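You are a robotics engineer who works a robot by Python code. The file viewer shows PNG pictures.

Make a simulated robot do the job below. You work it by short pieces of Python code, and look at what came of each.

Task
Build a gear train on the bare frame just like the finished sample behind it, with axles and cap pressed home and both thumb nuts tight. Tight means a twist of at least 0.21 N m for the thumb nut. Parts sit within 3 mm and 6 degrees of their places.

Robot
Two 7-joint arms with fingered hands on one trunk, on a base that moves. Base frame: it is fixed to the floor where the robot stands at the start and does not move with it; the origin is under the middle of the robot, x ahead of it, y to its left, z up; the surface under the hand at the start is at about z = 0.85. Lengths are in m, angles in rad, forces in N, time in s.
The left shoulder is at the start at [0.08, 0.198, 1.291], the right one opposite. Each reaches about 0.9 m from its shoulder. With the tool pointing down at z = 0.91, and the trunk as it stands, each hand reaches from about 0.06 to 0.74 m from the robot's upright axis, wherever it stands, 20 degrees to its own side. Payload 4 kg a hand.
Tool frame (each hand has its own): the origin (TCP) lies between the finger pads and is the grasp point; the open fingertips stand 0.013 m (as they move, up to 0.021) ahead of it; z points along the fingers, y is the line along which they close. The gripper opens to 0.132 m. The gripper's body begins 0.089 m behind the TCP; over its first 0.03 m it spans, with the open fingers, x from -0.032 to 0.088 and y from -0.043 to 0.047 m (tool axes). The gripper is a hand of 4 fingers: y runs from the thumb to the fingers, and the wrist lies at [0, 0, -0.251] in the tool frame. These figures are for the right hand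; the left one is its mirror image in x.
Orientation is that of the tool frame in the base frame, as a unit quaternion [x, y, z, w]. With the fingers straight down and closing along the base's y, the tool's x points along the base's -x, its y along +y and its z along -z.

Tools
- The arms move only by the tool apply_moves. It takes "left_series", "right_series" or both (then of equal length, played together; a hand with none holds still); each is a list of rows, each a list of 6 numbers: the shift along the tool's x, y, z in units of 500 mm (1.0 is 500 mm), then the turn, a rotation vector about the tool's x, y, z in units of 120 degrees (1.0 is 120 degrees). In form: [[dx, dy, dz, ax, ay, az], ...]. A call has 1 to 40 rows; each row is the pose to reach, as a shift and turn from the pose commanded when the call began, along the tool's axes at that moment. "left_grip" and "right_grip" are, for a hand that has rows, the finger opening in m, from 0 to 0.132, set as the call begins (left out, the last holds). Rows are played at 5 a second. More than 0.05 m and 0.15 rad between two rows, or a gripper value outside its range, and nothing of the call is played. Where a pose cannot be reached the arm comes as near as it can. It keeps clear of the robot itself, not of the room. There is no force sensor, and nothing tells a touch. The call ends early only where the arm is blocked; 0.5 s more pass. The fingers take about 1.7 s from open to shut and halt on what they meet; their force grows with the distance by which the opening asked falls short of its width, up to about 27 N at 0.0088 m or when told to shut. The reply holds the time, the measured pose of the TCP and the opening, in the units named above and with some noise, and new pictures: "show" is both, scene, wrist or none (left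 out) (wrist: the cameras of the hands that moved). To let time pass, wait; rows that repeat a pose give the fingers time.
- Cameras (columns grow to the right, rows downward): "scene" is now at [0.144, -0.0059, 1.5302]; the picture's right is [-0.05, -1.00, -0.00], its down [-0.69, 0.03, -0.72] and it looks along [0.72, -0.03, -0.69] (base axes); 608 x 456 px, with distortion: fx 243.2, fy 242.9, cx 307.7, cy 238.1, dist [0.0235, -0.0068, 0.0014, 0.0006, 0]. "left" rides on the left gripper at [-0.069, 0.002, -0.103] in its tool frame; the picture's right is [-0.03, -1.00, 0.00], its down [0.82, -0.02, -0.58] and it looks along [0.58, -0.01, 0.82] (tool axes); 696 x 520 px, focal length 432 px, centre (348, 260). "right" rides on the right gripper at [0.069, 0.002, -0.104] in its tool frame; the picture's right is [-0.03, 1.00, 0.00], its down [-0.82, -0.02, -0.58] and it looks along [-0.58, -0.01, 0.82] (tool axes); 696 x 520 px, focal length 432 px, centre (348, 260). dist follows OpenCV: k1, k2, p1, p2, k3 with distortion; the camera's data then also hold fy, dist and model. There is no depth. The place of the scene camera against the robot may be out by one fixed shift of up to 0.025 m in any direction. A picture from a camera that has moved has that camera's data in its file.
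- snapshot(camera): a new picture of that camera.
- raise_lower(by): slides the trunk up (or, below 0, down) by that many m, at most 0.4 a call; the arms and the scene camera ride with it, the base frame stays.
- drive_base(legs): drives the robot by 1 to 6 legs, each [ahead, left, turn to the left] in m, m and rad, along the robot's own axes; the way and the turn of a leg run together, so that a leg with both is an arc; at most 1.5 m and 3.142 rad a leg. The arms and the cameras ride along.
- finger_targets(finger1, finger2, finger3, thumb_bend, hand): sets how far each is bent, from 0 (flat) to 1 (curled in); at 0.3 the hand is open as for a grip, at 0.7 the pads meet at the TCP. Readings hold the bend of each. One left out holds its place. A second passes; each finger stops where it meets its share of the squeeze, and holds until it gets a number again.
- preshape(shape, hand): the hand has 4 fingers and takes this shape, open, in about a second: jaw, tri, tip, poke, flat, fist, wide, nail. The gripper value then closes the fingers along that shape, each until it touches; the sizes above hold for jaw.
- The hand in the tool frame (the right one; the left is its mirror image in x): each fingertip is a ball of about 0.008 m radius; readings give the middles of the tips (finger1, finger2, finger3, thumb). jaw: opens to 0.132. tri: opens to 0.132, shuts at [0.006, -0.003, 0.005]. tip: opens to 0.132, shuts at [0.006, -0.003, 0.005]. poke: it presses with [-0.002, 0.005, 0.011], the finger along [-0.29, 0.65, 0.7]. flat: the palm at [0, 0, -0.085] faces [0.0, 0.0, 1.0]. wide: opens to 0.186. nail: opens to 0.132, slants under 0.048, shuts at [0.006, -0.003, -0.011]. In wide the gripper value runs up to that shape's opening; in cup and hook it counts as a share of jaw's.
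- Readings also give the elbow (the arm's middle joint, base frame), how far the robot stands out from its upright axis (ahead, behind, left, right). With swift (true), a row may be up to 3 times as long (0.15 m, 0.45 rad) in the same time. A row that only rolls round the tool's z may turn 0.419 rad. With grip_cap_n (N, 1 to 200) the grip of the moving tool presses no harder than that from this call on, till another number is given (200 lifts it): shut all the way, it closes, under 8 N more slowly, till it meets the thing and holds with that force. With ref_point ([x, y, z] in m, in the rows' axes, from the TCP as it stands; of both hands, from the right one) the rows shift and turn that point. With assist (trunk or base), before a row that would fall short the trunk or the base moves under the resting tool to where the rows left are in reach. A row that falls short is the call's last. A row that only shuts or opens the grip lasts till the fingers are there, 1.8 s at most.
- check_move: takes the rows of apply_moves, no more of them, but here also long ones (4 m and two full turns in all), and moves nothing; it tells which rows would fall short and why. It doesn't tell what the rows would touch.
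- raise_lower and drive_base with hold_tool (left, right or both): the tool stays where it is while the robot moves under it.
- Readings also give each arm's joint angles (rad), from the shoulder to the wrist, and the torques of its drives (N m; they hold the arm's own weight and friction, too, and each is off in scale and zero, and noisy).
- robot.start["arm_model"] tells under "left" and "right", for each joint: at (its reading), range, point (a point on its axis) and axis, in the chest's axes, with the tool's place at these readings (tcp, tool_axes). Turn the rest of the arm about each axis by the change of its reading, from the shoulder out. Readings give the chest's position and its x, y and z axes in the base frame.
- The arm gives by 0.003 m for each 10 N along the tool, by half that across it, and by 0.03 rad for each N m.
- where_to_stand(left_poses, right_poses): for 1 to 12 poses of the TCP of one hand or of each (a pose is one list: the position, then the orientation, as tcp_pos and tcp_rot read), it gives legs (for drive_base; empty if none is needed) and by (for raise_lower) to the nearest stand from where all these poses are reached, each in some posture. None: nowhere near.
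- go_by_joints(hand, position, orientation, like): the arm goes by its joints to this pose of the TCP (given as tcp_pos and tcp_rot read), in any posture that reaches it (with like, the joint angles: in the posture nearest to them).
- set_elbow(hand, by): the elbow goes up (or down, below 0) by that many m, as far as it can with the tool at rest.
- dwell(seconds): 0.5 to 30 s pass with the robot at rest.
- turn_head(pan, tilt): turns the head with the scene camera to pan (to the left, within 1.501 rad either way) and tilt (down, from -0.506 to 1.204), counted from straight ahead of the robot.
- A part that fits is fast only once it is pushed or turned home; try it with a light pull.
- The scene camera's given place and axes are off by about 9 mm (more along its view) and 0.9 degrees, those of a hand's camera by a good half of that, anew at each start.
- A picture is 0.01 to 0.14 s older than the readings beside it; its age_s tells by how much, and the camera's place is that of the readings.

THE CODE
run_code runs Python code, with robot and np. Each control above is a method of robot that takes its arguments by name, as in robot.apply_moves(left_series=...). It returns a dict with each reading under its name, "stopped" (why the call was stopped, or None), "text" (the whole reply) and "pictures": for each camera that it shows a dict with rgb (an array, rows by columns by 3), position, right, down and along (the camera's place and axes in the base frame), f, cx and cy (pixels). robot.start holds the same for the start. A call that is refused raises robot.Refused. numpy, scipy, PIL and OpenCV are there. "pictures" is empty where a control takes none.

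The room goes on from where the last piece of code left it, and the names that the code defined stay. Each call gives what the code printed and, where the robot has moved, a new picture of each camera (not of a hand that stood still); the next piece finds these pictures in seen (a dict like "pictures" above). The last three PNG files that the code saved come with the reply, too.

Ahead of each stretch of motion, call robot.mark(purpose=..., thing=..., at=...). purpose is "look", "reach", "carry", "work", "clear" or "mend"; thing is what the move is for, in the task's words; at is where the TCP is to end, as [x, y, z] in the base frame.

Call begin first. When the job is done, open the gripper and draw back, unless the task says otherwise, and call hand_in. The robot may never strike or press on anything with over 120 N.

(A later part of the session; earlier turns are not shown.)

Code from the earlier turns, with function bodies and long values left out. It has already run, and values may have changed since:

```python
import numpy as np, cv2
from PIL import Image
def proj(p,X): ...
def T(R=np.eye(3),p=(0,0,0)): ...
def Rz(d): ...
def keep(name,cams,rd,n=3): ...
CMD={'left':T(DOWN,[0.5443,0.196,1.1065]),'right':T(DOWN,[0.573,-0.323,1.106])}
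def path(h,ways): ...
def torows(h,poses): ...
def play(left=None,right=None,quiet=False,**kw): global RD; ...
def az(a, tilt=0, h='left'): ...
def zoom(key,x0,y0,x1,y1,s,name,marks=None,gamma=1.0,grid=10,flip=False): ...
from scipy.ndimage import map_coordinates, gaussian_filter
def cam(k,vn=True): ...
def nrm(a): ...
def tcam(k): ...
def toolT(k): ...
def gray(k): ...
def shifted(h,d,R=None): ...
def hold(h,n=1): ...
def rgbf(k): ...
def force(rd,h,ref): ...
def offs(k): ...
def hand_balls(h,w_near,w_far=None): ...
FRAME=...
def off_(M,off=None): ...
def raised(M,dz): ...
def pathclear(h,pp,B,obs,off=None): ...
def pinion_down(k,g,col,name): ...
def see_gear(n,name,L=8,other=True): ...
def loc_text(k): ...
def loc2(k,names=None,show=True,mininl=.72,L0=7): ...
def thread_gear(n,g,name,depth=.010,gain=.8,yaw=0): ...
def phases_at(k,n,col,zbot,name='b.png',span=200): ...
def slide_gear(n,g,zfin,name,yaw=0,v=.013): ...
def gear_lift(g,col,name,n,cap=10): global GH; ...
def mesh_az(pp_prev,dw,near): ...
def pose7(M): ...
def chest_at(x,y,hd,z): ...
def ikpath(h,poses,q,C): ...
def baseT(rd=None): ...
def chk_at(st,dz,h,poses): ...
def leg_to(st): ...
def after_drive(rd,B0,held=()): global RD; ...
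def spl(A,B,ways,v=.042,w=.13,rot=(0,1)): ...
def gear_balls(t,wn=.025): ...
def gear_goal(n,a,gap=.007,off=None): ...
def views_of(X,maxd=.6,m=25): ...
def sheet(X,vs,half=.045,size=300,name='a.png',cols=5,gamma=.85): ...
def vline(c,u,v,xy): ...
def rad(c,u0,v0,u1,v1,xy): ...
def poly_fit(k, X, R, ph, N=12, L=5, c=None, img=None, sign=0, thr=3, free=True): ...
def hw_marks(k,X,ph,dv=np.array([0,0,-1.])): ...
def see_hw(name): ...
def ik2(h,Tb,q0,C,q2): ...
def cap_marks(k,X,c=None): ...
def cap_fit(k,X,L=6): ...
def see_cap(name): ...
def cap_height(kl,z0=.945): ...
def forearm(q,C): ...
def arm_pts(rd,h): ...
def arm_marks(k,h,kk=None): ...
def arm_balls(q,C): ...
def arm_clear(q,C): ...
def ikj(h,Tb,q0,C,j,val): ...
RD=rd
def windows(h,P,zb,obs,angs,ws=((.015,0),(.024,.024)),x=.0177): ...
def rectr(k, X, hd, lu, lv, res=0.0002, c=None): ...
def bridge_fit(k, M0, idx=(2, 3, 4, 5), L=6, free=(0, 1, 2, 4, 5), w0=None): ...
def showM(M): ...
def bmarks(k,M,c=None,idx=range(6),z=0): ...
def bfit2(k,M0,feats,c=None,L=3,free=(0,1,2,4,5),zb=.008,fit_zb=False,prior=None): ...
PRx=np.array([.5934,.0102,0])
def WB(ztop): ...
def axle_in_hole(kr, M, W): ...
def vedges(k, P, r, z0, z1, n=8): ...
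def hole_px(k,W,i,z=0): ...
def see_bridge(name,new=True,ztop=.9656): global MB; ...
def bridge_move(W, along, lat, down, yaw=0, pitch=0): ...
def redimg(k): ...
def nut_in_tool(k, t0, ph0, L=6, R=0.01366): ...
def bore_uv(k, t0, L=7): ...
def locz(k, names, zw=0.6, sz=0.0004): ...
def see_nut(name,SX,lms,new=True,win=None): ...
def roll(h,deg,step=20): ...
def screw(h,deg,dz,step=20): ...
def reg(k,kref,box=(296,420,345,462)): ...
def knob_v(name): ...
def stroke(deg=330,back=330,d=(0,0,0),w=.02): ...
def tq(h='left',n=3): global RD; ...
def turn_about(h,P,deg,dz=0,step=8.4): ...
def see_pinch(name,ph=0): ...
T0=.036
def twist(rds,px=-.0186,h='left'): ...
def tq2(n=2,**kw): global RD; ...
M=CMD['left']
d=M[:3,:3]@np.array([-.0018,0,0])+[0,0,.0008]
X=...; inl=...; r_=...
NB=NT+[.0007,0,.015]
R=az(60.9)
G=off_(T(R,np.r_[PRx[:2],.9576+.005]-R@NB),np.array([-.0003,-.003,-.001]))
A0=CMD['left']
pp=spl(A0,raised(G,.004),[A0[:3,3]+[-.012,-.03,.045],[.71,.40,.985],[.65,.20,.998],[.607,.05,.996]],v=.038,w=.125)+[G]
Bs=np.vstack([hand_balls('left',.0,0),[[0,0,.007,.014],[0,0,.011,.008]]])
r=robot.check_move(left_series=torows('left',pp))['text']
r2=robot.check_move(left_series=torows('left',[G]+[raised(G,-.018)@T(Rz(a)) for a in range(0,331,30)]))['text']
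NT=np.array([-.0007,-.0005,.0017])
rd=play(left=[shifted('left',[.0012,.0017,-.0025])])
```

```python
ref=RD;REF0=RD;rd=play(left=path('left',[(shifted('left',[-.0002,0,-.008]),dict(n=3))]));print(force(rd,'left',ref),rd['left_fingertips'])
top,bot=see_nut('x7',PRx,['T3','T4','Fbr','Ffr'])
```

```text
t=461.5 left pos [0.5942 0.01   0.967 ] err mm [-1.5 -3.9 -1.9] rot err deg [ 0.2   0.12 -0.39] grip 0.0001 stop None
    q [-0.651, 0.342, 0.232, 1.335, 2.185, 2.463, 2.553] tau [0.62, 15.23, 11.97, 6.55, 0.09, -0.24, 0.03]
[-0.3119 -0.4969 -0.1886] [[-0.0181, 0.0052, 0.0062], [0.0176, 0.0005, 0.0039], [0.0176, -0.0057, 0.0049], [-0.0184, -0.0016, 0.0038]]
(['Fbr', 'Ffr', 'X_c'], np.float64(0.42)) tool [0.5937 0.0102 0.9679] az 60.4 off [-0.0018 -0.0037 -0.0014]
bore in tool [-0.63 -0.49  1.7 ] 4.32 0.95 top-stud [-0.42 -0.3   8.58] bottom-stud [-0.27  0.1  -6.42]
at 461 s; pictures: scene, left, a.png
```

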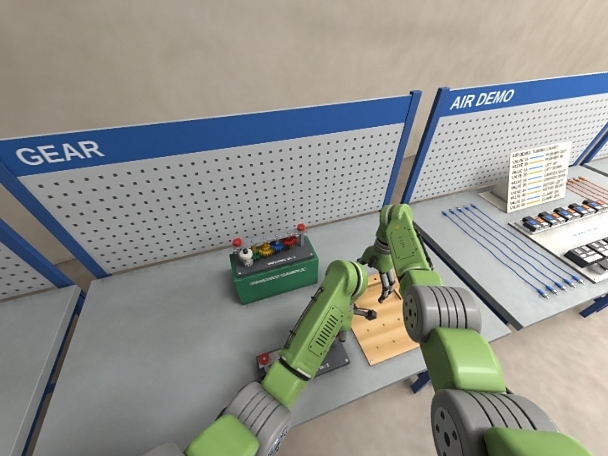

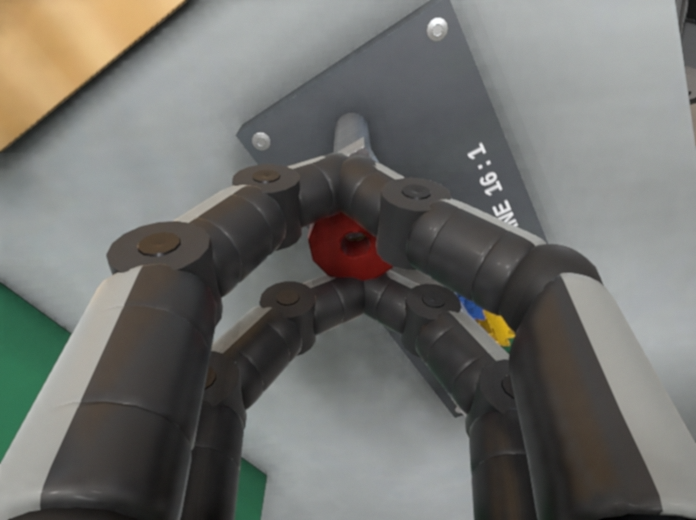

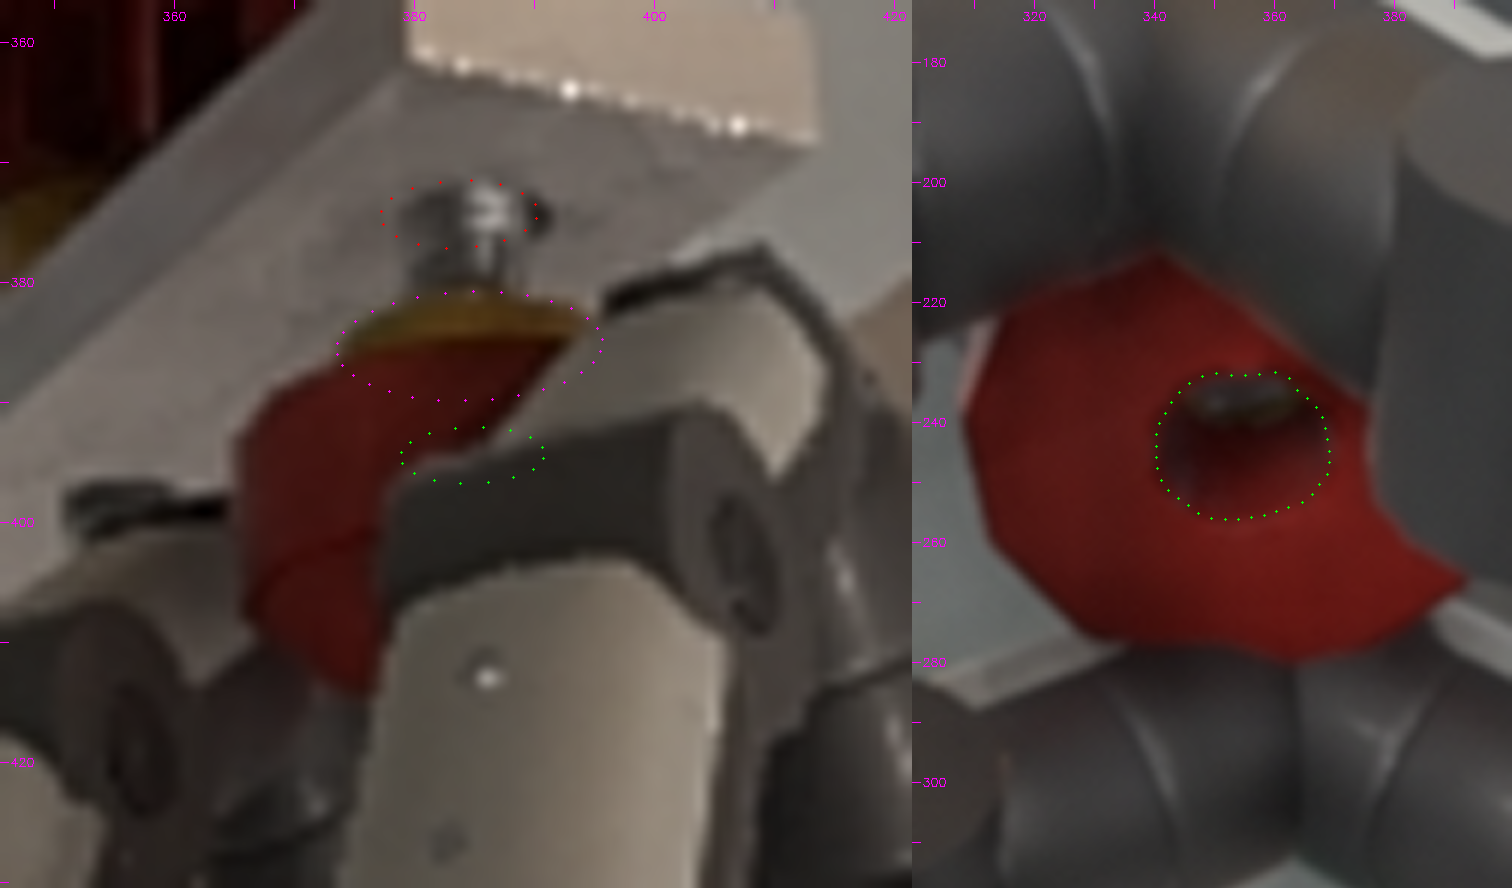

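```python
ref=RD;rd=play(left=path('left',[(shifted('left',[.0003,.0001,-.0055]),dict(n=3))]));F=force(rd,'left',ref);print(F,rd['left_fingertips'])
top,bot=see_nut('x8',PRx,['T3','T4','Fbr','Ffr'])
```

```text
t=462.5 left pos [0.5948 0.0122 0.9637] err mm [-1.2 -1.8  0.3] rot err deg [ 0.    0.   -0.39] grip 0.0001 stop None
    q [-0.649, 0.346, 0.22, 1.333, 2.203, 2.438, 2.569] tau [0.07, 14.14, 10.97, 5.78, 0.01, -0.21, 0.05]
[-0.1456  1.1665  3.0354] [[-0.0186, 0.0062, 0.0059], [0.0179, 0.0, 0.0014], [0.0185, -0.0067, 0.0047], [-0.0197, -0.0002, 0.0028]]
(['Fbr', 'Ffr', 'X_c'], np.float64(0.19)) tool [0.5944 0.0105 0.9642] az 60.4 off [-0.0015 -0.0028  0.0006]
bore in tool [-0.37 -0.79  1.7 ] 4.29 0.9 top-stud [0.09 0.35 4.86] bottom-stud [  0.28   0.72 -10.14]
at 462 s; pictures: scene, left, a.png
```

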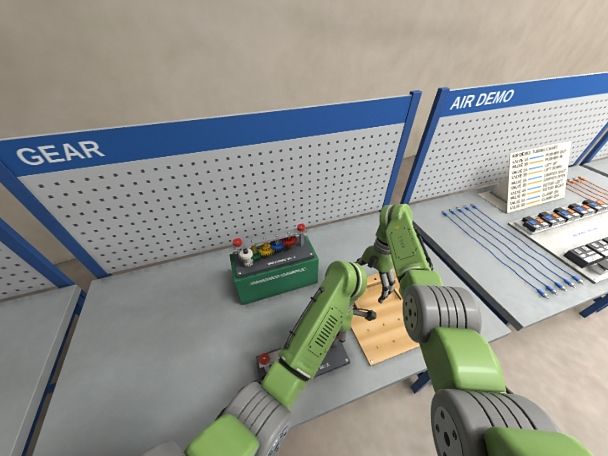

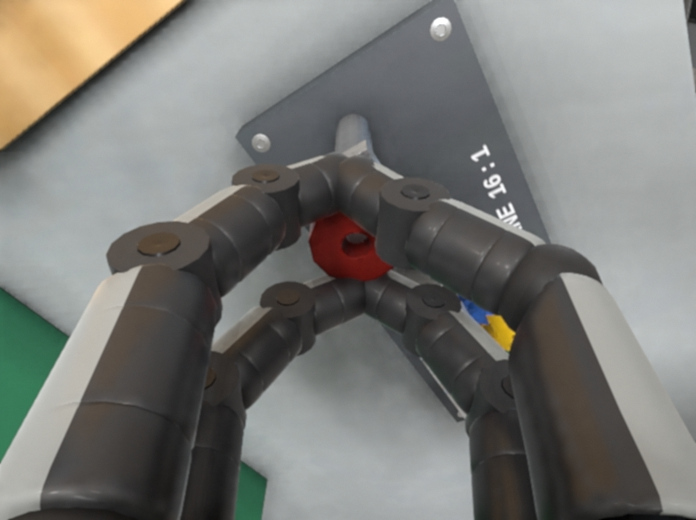

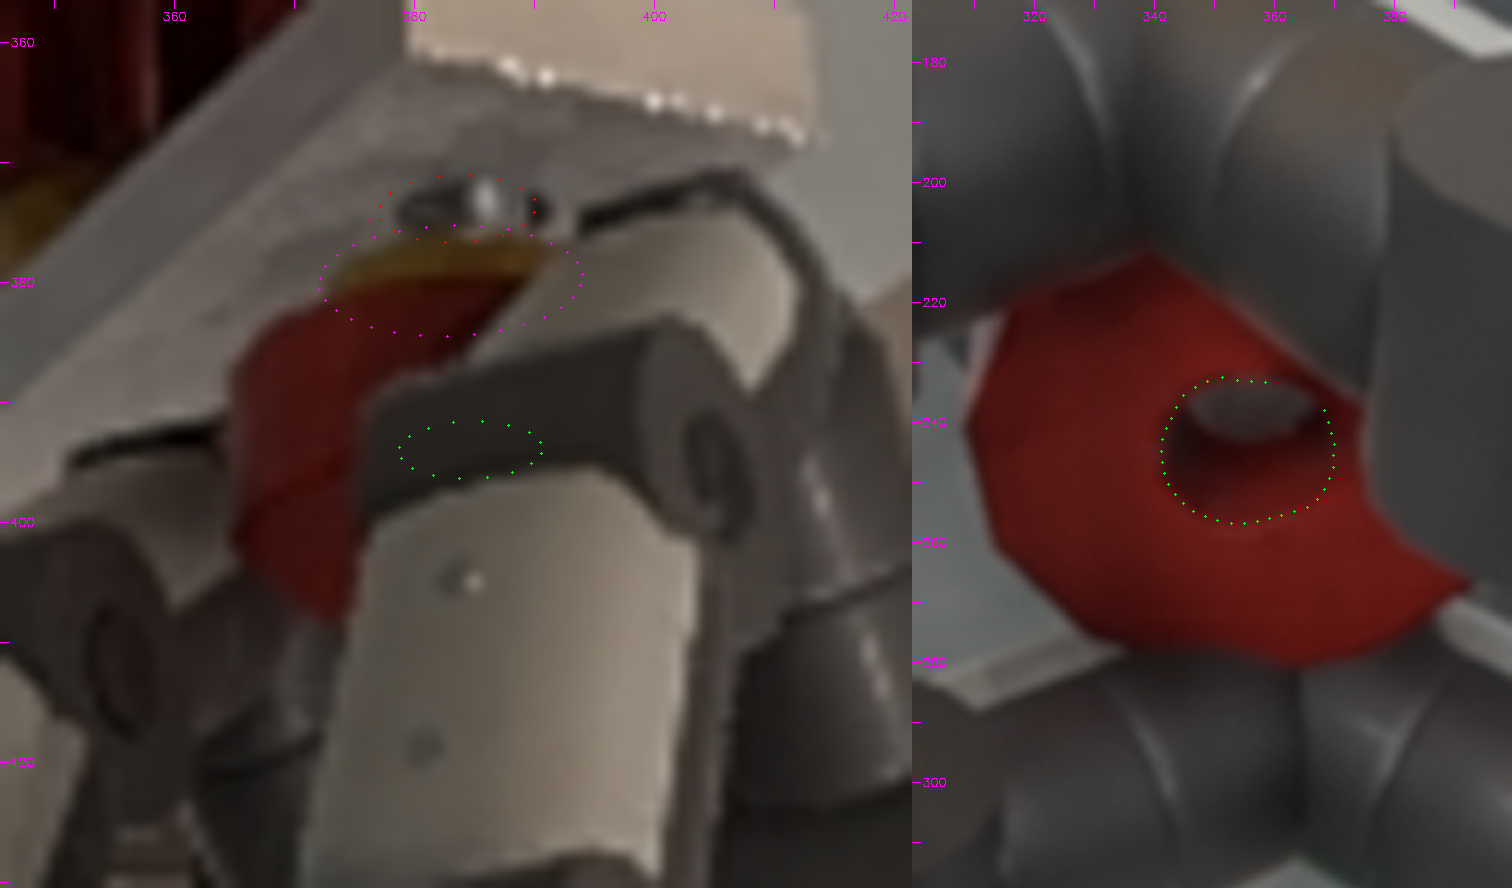

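```python
robot.mark(purpose='work',thing='thumb nut',at=list(CMD['left'][:3,3]))
rd=play(left=screw('left',325,.0008,23.6));print(rd['left_fingertips'],[v for k_,v in rd.items() if 'allow' in k_])
NT=np.array([0,0,.0008]);top,bot=see_nut('y1',PRx,['T3','T4','Fbr','Ffr'])
```

```text
t=466.0 left pos [0.5947 0.0117 0.9619] err mm [-1.3 -2.3 -0.7] rot err deg [-0.09  0.24 -0.15] grip 0.0001 stop None
    q [-0.649, 0.051, 0.953, 0.714, 2.41, 2.126, -2.894] tau [0.82, 13.04, 13.08, 6.53, -0.36, -0.79, 0.04]
[[-0.0186, 0.0062, 0.0059], [0.0179, 0.0, 0.0014], [0.0185, -0.0067, 0.0047], [-0.0195, 0.0011, 0.0023]] [[0.175, -6.109]]
(['T3', 'Fbr', 'Ffr'], np.float64(0.69)) tool [0.5936 0.011  0.9623] az 95.7 off [-0.002  -0.0027 -0.0005]
bore in tool [ 0.29 -0.47  0.8 ] 4.27 0.78 top-stud [-0.32  1.08  3.9 ] bottom-stud [ -0.37   1.46 -11.1 ]
at 466 s; pictures: scene, left, a.png
```

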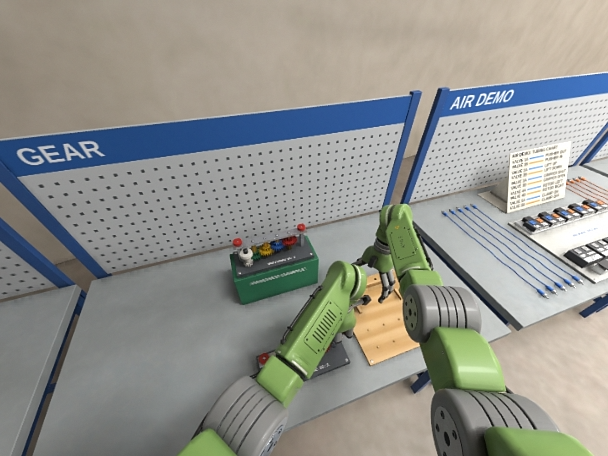

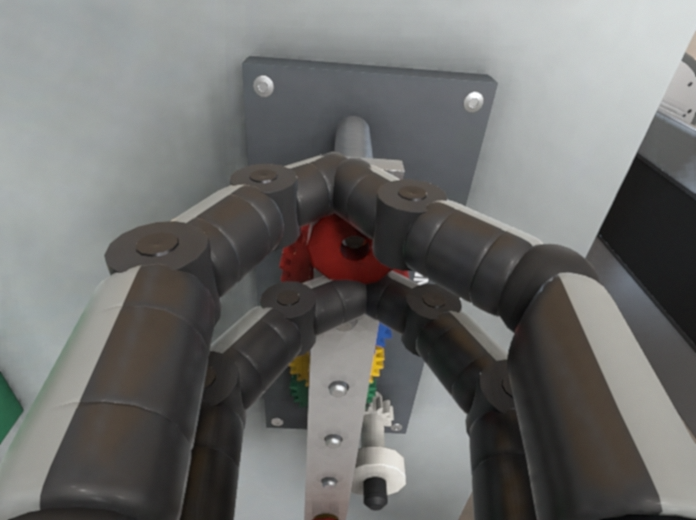

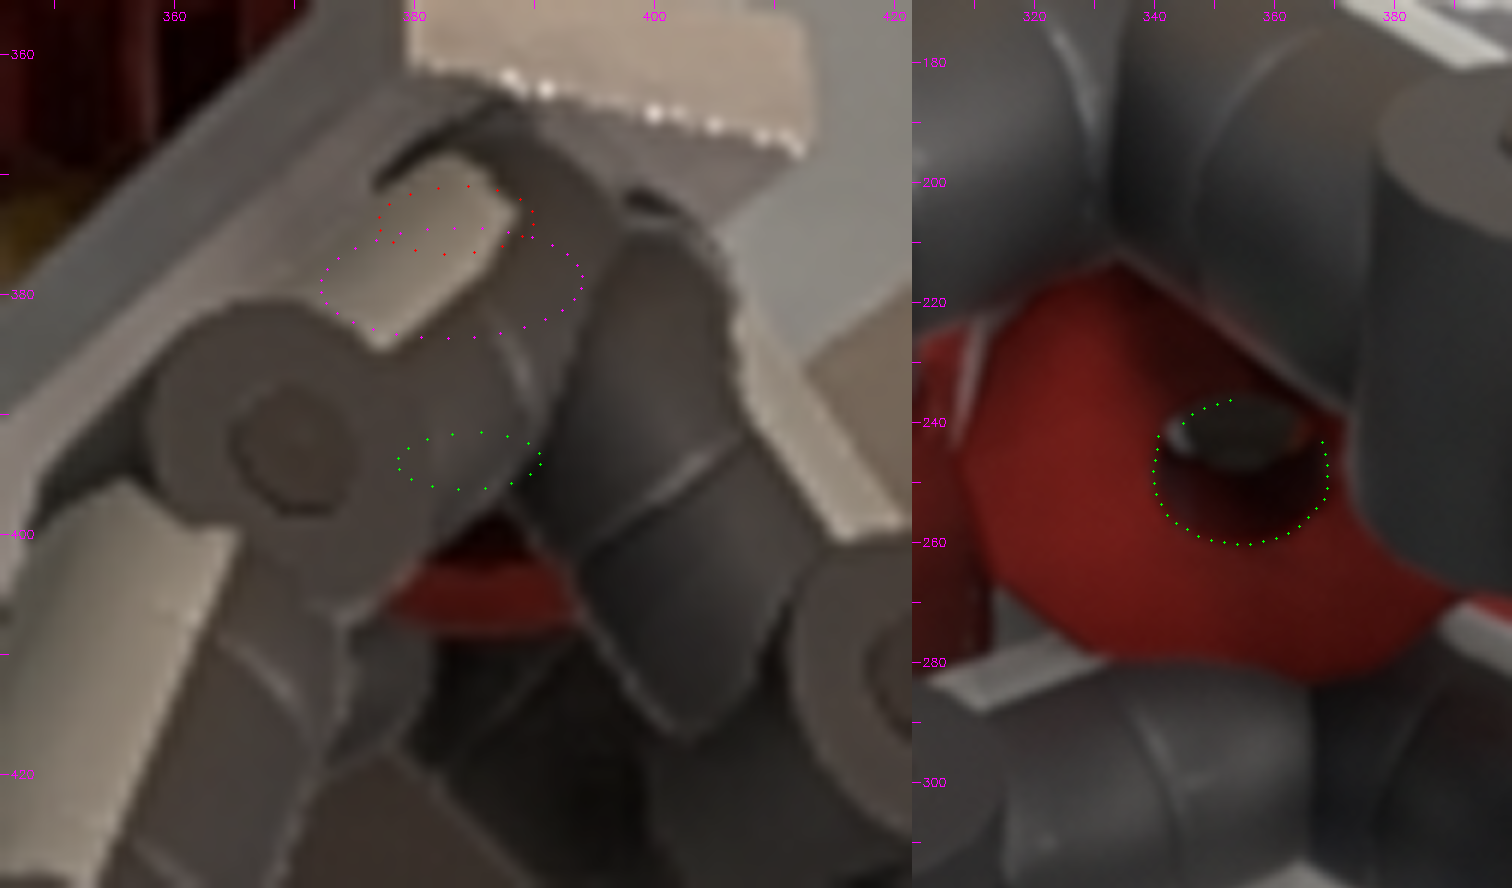

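```python
def nutR(name):
    # height of the right nut's collar above the bridge, from the side camera
    k_=name+'_r';d,cc=reg(k_,'x5_r',box=(384,348,416,368));g=rgbf(k_);red=g[...,0]-g[...,1];vs=np.arange(364,392,.1);out=[]
    for u in(382,385,388):
        p=gaussian_filter(map_coordinates(red,[vs+d[1],0*vs+u+d[0]],order=1),5);out.append(vs[np.argmax(np.gradient(p))])
    cr=cam('x5_r');v=PRx[:2]-cr['position'][:2];P=PRx[:2]-v/nrm(v)*.0134;zs=np.arange(.945,.96,.0001);vv=proj(cr,np.c_[np.tile(P,(len(zs),1)),zs])[:,1]
    return np.round(out,1),'gap mm',round((np.interp(np.median(out),vv,zs)-.9433-.0055)*1000,2)
def stroke2(name,deg=340,back=340,d=(0,0,0),w=.02):
    play(left=hold('left',1)+roll('left',-back,23.6),left_grip=w,quiet=True)
    keep(name,['left','right'],RD);X,r_,E,inl=bore_uv(name+'_l',[0,0,.0008]);print(name,nutR(name),'bore',np.round(X*1000,1),inl,RD['left_tcp_pos'])
    assert nrm(X[:2])<.003
    play(left=[shifted('left',d)],left_grip=0.0,quiet=True)
    rd=play(left=roll('left',deg,23.6));print(rd['left_fingertips'],[v for k_,v in rd.items() if 'allow' in k_])
stroke2('y2',d=(0,-.0004,0))
zoom('y2_r',345,350,425,425,12,'b.png',gamma=.8)
top,bot=see_nut('y3',PRx,['T3','T4','Fbr','Ffr'])
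```

```text
y2 (array([390.5, 386.2, 383.5]), 'gap mm', np.float64(8.74)) bore [ 0.7 -1.   0.8] 1.0 [0.5942, 0.0098, 0.9615]
t=475.3 left pos [0.5942 0.0107 0.9606] err mm [-1.8 -2.9 -2. ] rot err deg [-0.09  0.08 -0.31] grip 0.0001 stop None
    q [-0.649, 0.051, 0.951, 0.714, 2.414, 2.121, -2.894] tau [0.28, 14.65, 14.14, 6.99, -0.26, -0.13, 0.15]
[[-0.0177, 0.0045, 0.0064], [0.0176, 0.001, 0.0042], [0.0174, -0.0052, 0.0048], [-0.0206, -0.0018, 0.0033]] [[0.175, -6.109]]
(['T3', 'T4', 'Fbr', 'Ffr'], np.float64(0.34)) tool [0.5944 0.0104 0.9609] az 95.6 off [-0.0017 -0.0031 -0.0018]
bore in tool [ 0.86 -1.39  0.8 ] 4.32 0.82 top-stud [-0.44  0.91  2.49] bottom-stud [ -0.5    1.28 -12.51]
at 475 s; pictures: scene, b.png, a.png
```

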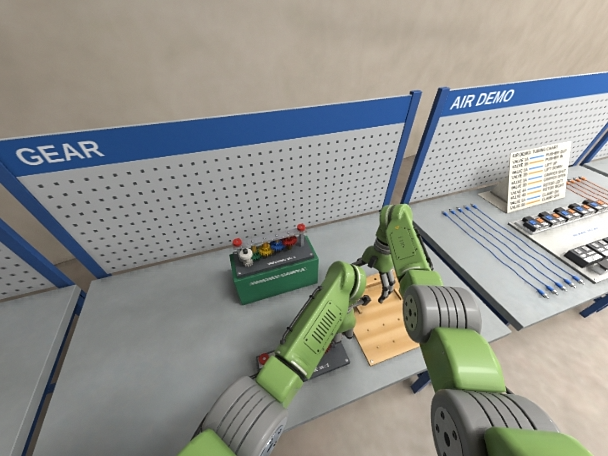

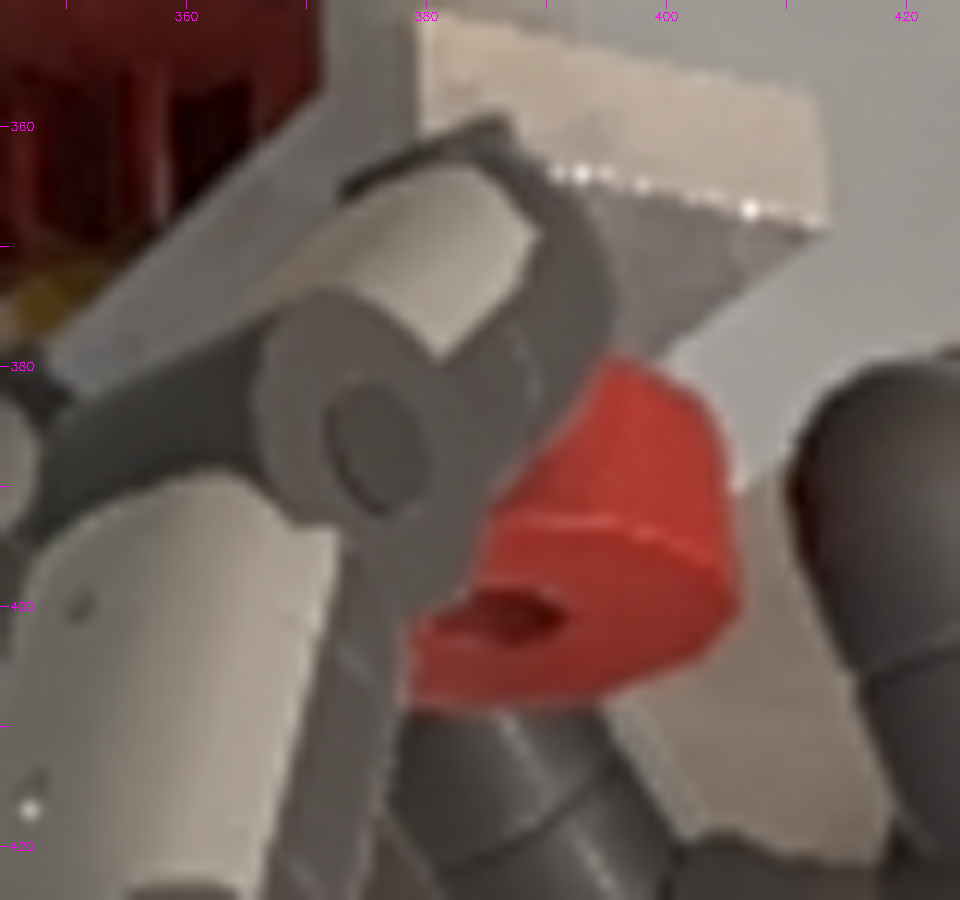

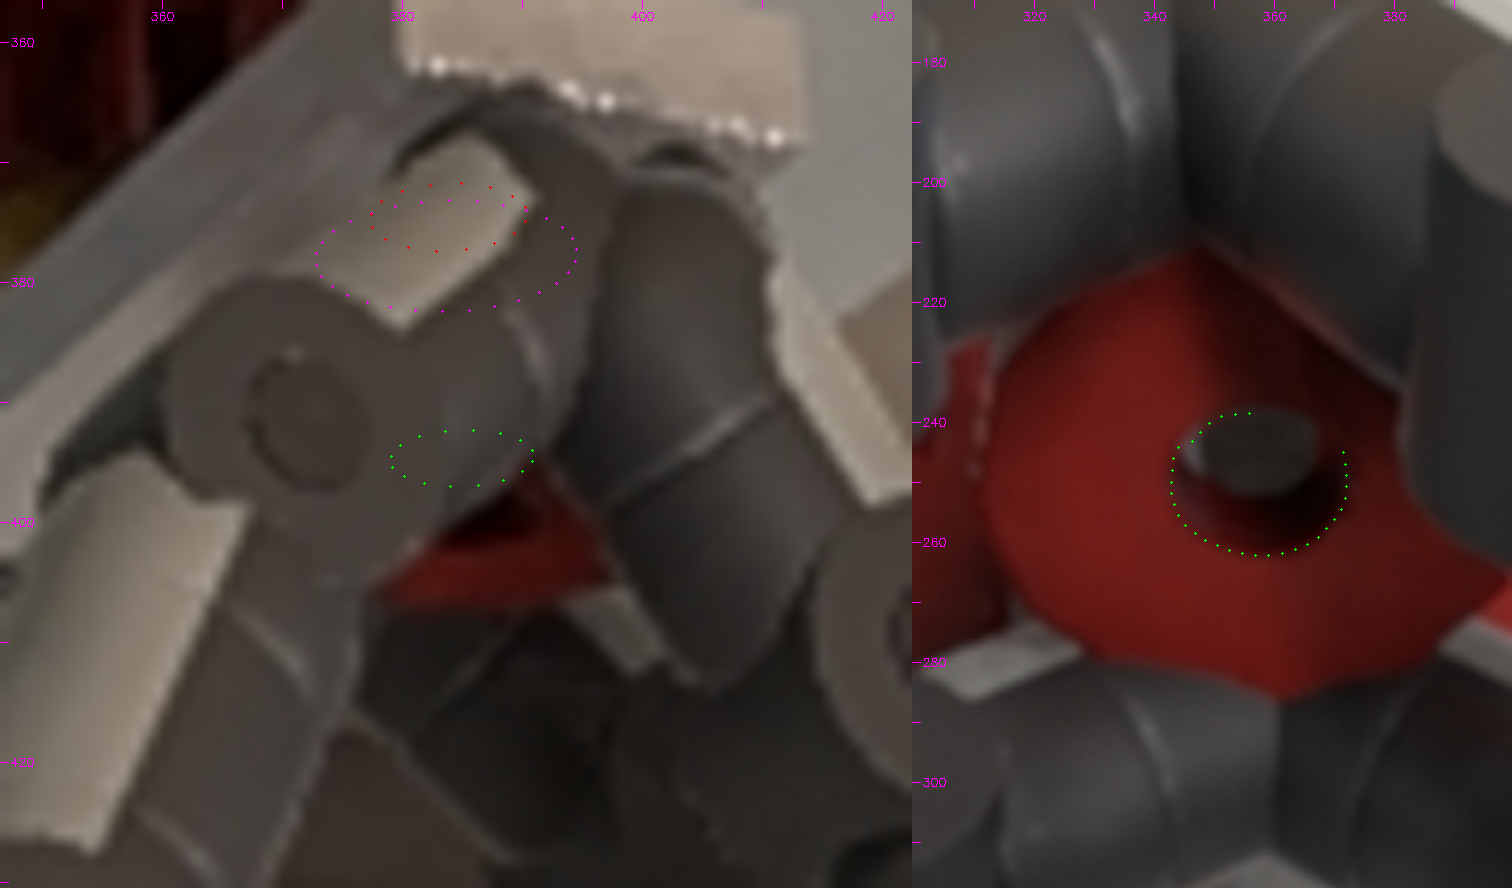

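```python
def stroke2(deg=340,back=340,d=(0,0,0),w=.02):
    play(left=hold('left',1)+roll('left',-back,23.6),left_grip=w,quiet=True)
    play(left=[shifted('left',d)],left_grip=0.0,quiet=True)
    rd=play(left=roll('left',deg,23.6));print(rd['left_fingertips'],[v for k_,v in rd.items() if 'allow' in k_])
stroke2(d=(0,0,0))
top,bot=see_nut('y4',PRx,['T3','T4','Fbr','Ffr'])
```

```text
t=484.4 left pos [0.5954 0.0104 0.959 ] err mm [-0.6 -3.2 -3.6] rot err deg [ 0.17 -0.15 -0.31] grip 0.0008 stop None
    q [-0.653, 0.047, 0.963, 0.7, 2.412, 2.112, -2.882] tau [-2.06, 14.48, 14.71, 6.75, 0.86, 0.46, 0.02]
[[-0.018, 0.0055, 0.0043], [0.0175, 0.0053, 0.0039], [0.0184, -0.005, 0.0038], [-0.0182, -0.0047, 0.003]] [[0.175, -6.109]]
(['T3', 'T4', 'Fbr', 'Ffr'], np.float64(0.8)) tool [0.5949 0.0102 0.9599] az 95.9 off [-0.0009 -0.0033 -0.003 ]
bore in tool [ 0.78 -1.87  0.8 ] 4.28 0.82 top-stud [-0.47  0.6   1.54] bottom-stud [ -0.45   1.02 -13.46]
at 484 s; pictures: scene, a.png
```

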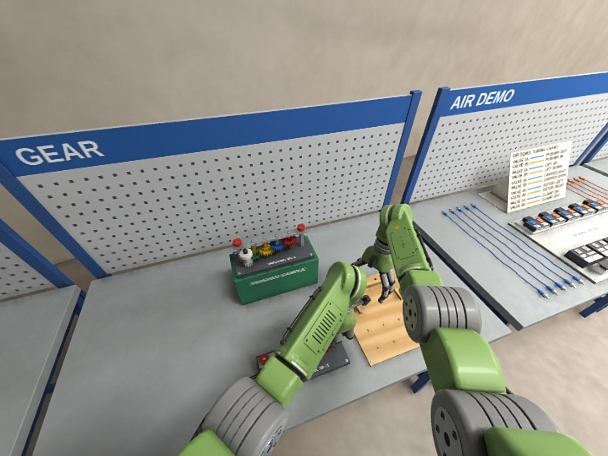

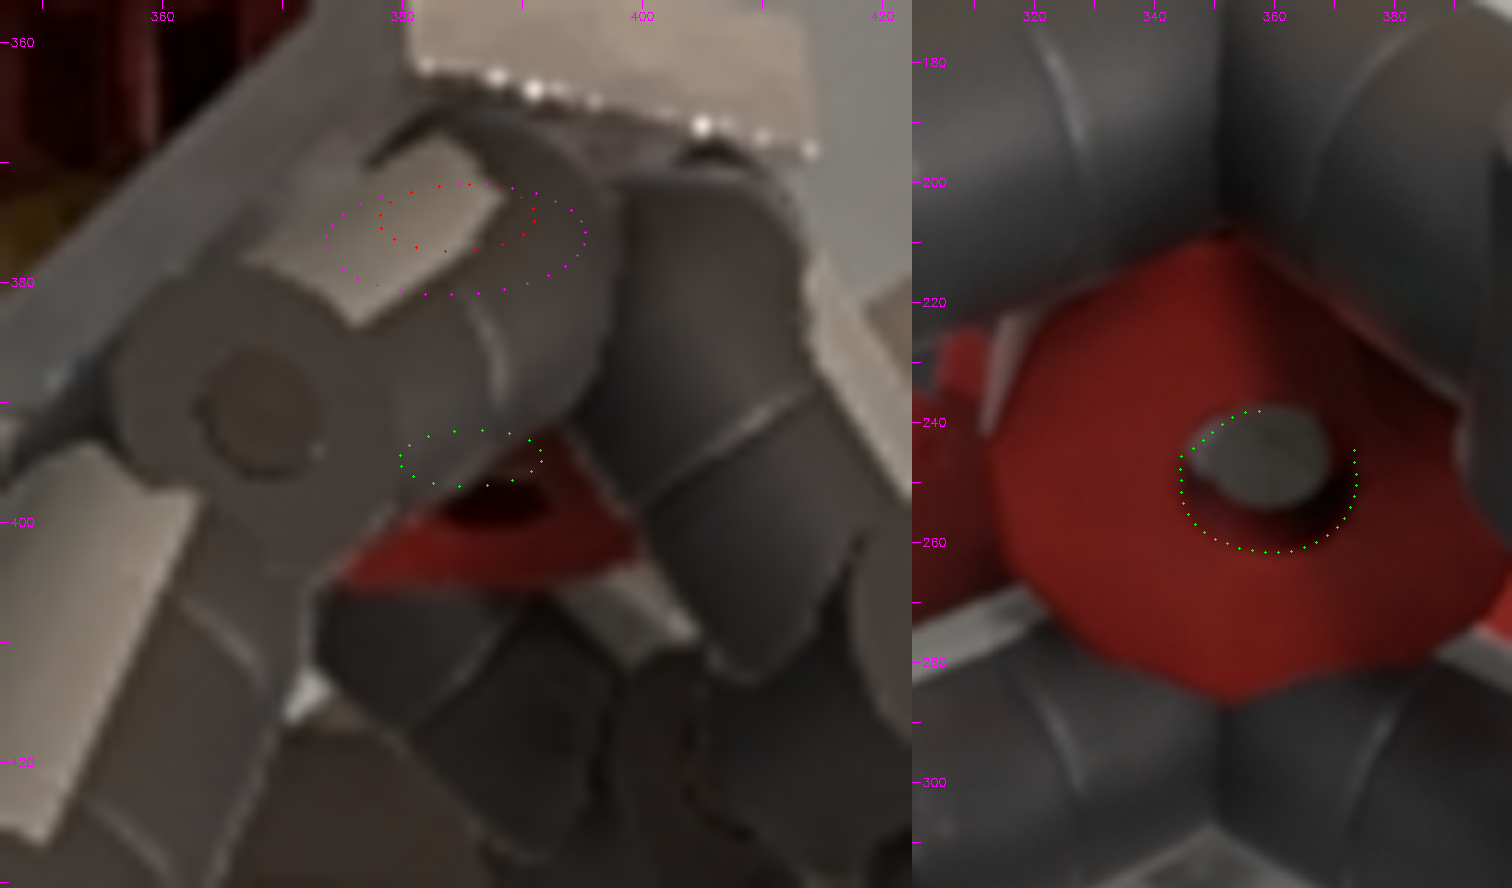

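```python
stroke2(d=(-.0006,0,0))
top,bot=see_nut('y5',PRx,['T3','T4','Fbr','Ffr'])
x,E,inl=nut_in_tool('y5_l',np.array([0.0005,-.001,.001]),10,L=4);print(x,inl)
```

```text
t=494.0 left pos [0.5944 0.0097 0.96  ] err mm [-1.  -3.9 -2.6] rot err deg [ 0.24  0.09 -0.06] grip 0.0002 stop None
    q [-0.653, 0.059, 0.923, 0.74, 2.398, 2.14, -2.896] tau [0.09, 16.06, 15.02, 7.71, -0.19, -0.47, 0.08]
[[-0.0183, 0.0048, 0.0064], [0.0184, 0.001, 0.0025], [0.0181, -0.0044, 0.0058], [-0.0196, -0.0014, 0.0029]] [[0.175, -6.109]]
(['T3', 'T4', 'Fbr', 'Ffr'], np.float64(0.52)) tool [0.5934 0.0102 0.9605] az 95.8 off [-0.0016 -0.0036 -0.0023]
bore in tool [-0.8  -0.19  0.8 ] 4.44 0.72 top-stud [-0.14 -0.79  2.13] bottom-stud [ -0.18  -0.34 -12.87]
[ -0.0029  -0.0002  -0.0039   2.07     0.7315 -11.5169] 0.37
at 494 s; pictures: scene, a.png
```

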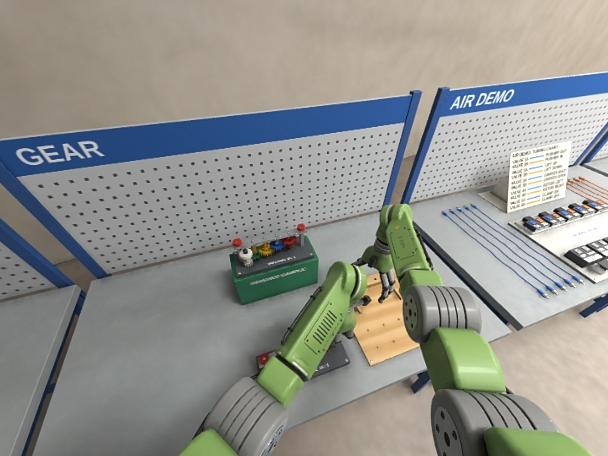

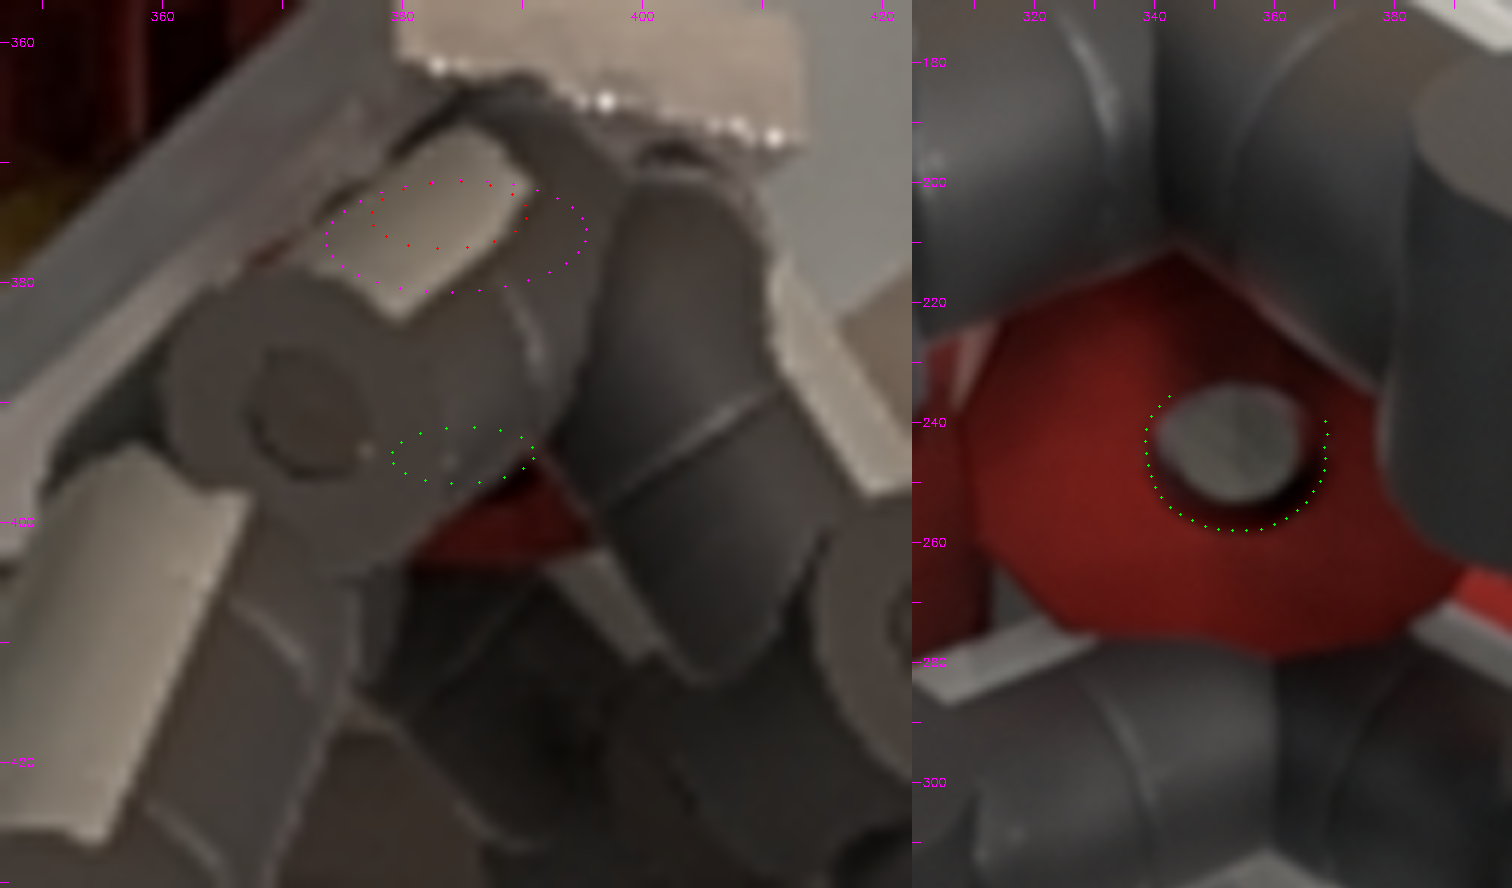

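```python
play(left=hold('left',1)+roll('left',-315,23.6),left_grip=.02,quiet=True)
keep('y6',['left','right'],RD);k='y6_l';print(locz(k,['Fbr','Ffr']),toolT(k)[:3,3],offs(k),[v for k_,v in RD.items() if 'allow' in k_])
best=max((nut_in_tool(k,np.array([0,0,0.]),p,L=7) for p in(0,10,20)),key=lambda o:o[2]);x,E,inl=best;print(x,inl)
X,r_,E2,inl2=bore_uv(k,[0,0,toolT(k)[2,3]-.9589]);print(X,r_,inl2)
zoom(k,290,170,420,310,6,'a.png',marks=[(E,(0,255,0))],gamma=.8)
```

```text
(['Ffr', 'X_b', 'X_c'], np.float64(0.2)) [0.5932 0.0099 0.9612] [-0.0017 -0.0035 -0.0016] [[5.585, -0.524]]
[-0.0014 -0.0002  0.0002 11.2592  0.1392  0.3748] 0.88
[-0.0001 -0.0001  0.0023] 0.004350918607547322 0.97
at 499 s; pictures: scene, left, a.png
```

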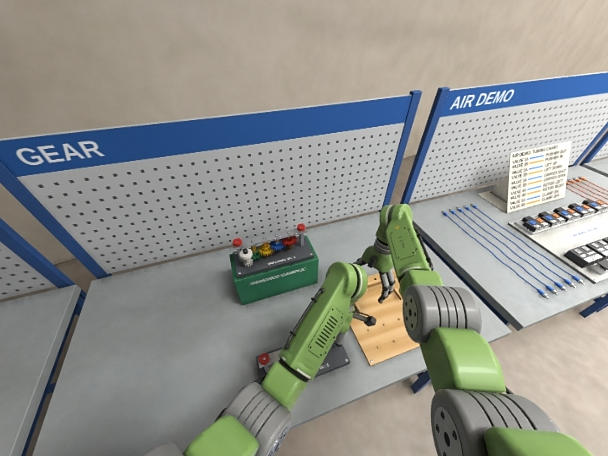

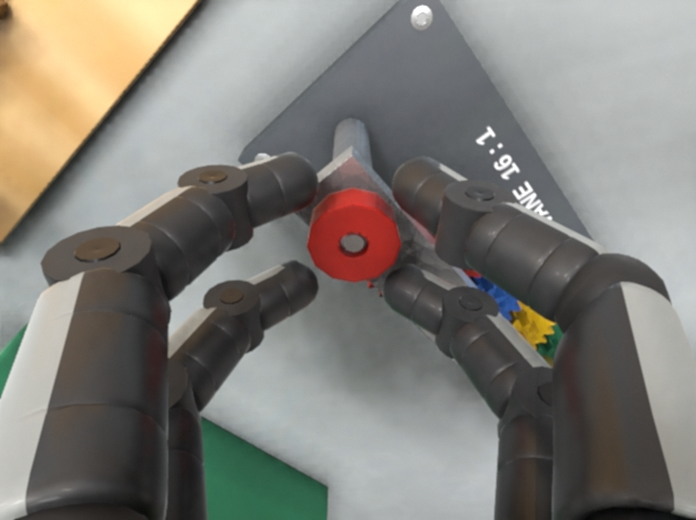

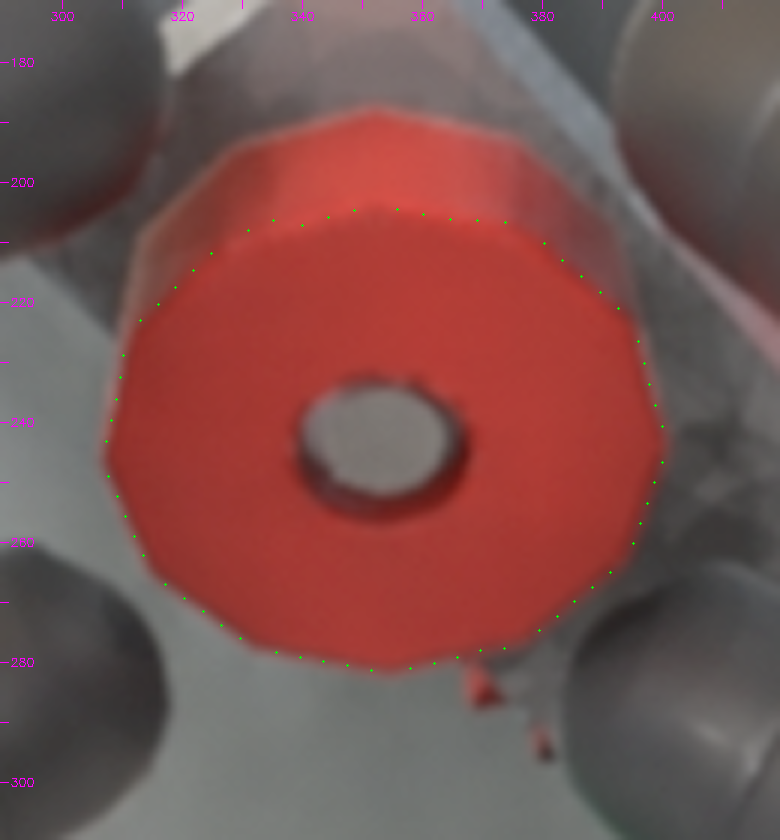

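```python
M=CMD['left'];Pn=(M@[-.0003,-.0001,.002,1])[:3];Rn=M[:3,:3]@Rz(x[3]);G=T(Rn,Pn-Rn@[-.0182,0,.0008])
rd=play(left=hold('left',1)+path('left',[(G,dict(n=2))]),left_grip=.038);print(rd['left_fingertips'],[v for k_,v in rd.items() if 'allow' in k_])
keep('y7',['left'],RD);k='y7_l';print(locz(k,['Fbr','Ffr']),toolT(k)[:3,3],offs(k))
x,E,inl=nut_in_tool(k,np.array([-.0195,0,-.001]),0,L=7);print(x,inl)
zoom(k,260,110,450,270,5,'a.png',marks=[(E,(0,255,0)),(proj(tcam(k),np.array([[-.0178,0,z] for z in np.arange(-.004,.016,.001)])),(0,255,255))])
```

```text
t=500.4 left pos [0.6089 0.0221 0.9599] err mm [-0.3 -2.9 -1.5] rot err deg [ 0.4  -0.1   0.13] grip 0.0382 stop None
    q [-0.614, 0.323, 0.262, 1.299, 2.22, 2.409, 2.192] tau [-0.07, 14.6, 12.1, 6.47, 0.08, -0.2, 0.02]
[[-0.0176, 0.0269, 0.0054], [0.0173, 0.0267, 0.0055], [0.0183, -0.0269, 0.0049], [-0.0175, -0.0268, 0.0048]] [[5.411, -0.873]]
(['Fbr', 'X_a', 'X_b', 'X_c'], np.float64(0.18)) [0.608  0.0222 0.9601] [-0.0008 -0.0028 -0.0014]
[-0.0199 -0.0001 -0.0008  0.059  -0.4941 -0.1257] 1.0
at 500 s; pictures: scene, left, a.png
```

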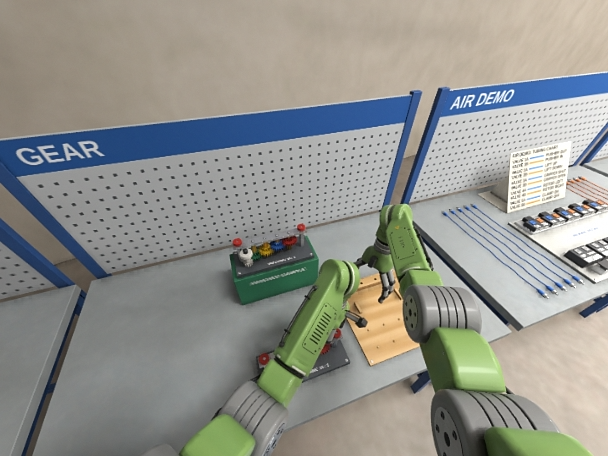

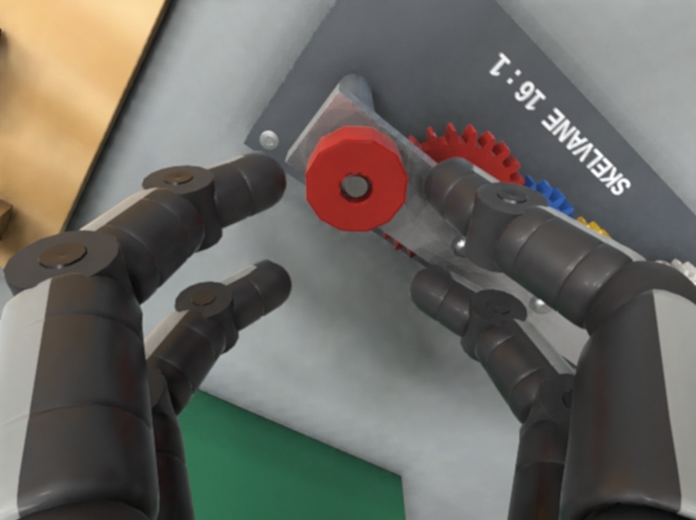

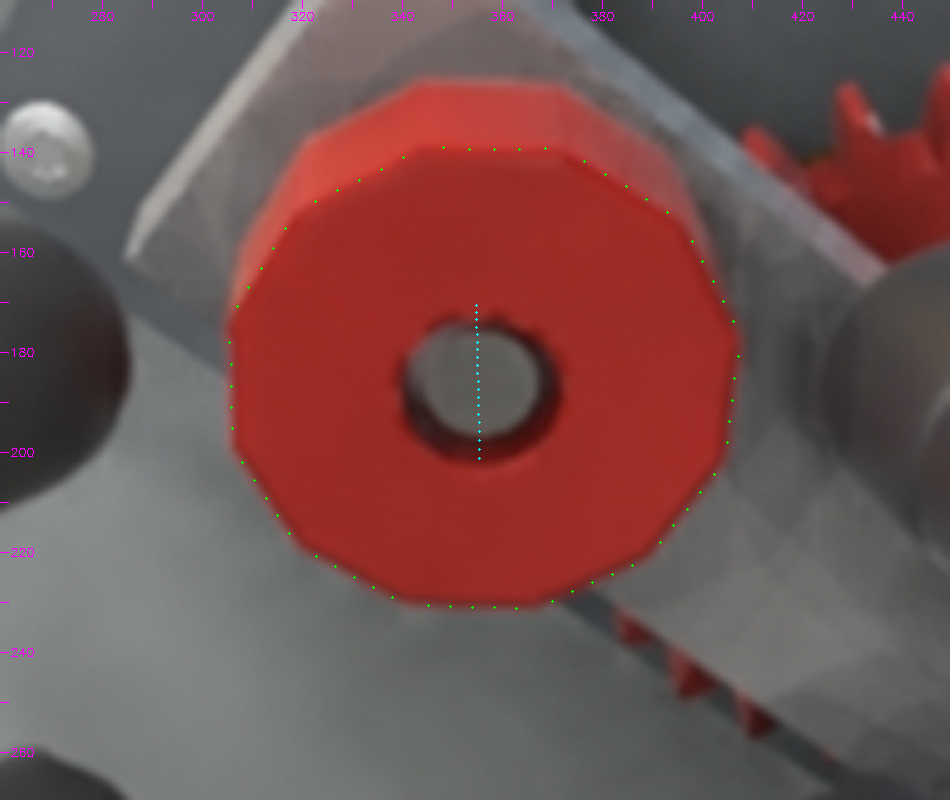

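```python
rd=play(left=hold('left',3),left_grip=0.0,grip_cap_n=200,quiet=True);print(rd['left_fingertips'],twist([rd]))
PN=(CMD['left']@[-.0186,0,0,1])[:3];tot=150
rd=play(left=turn_about('left',PN,150));x=see_pinch('y8',0);print(tot,twist([rd]),rd['left_joint torques'][6]-T0)
```

```text
[[-0.0181, 0.0208, 0.0054], [0.0187, 0.0062, 0.006], [0.0175, -0.0111, 0.0054], [-0.0182, -0.0196, 0.0056]] [-0.072  0.683 -0.04 ]
t=506.2 left pos [ 0.5867 -0.0088  0.9585] err mm [-1.7 -4.5 -2.9] rot err deg [-0.16  0.03 -0.16] grip 0.0138 stop None
    q [-0.684, 0.236, 0.52, 1.065, 2.311, 2.286, -0.274] tau [0.81, 14.08, 13.89, 7.18, -0.51, -0.12, -0.08]
nut in hand [-18.3   0.3   1.4] phase -10.4 0.78 hand az -110.7 tips [[-17.9, 18.1, 5.3], [-19.0, -17.7, 3.9]]
150 [-3.741  1.66   0.148] -0.11599999999999999
at 506 s; pictures: scene, left, a.png
```

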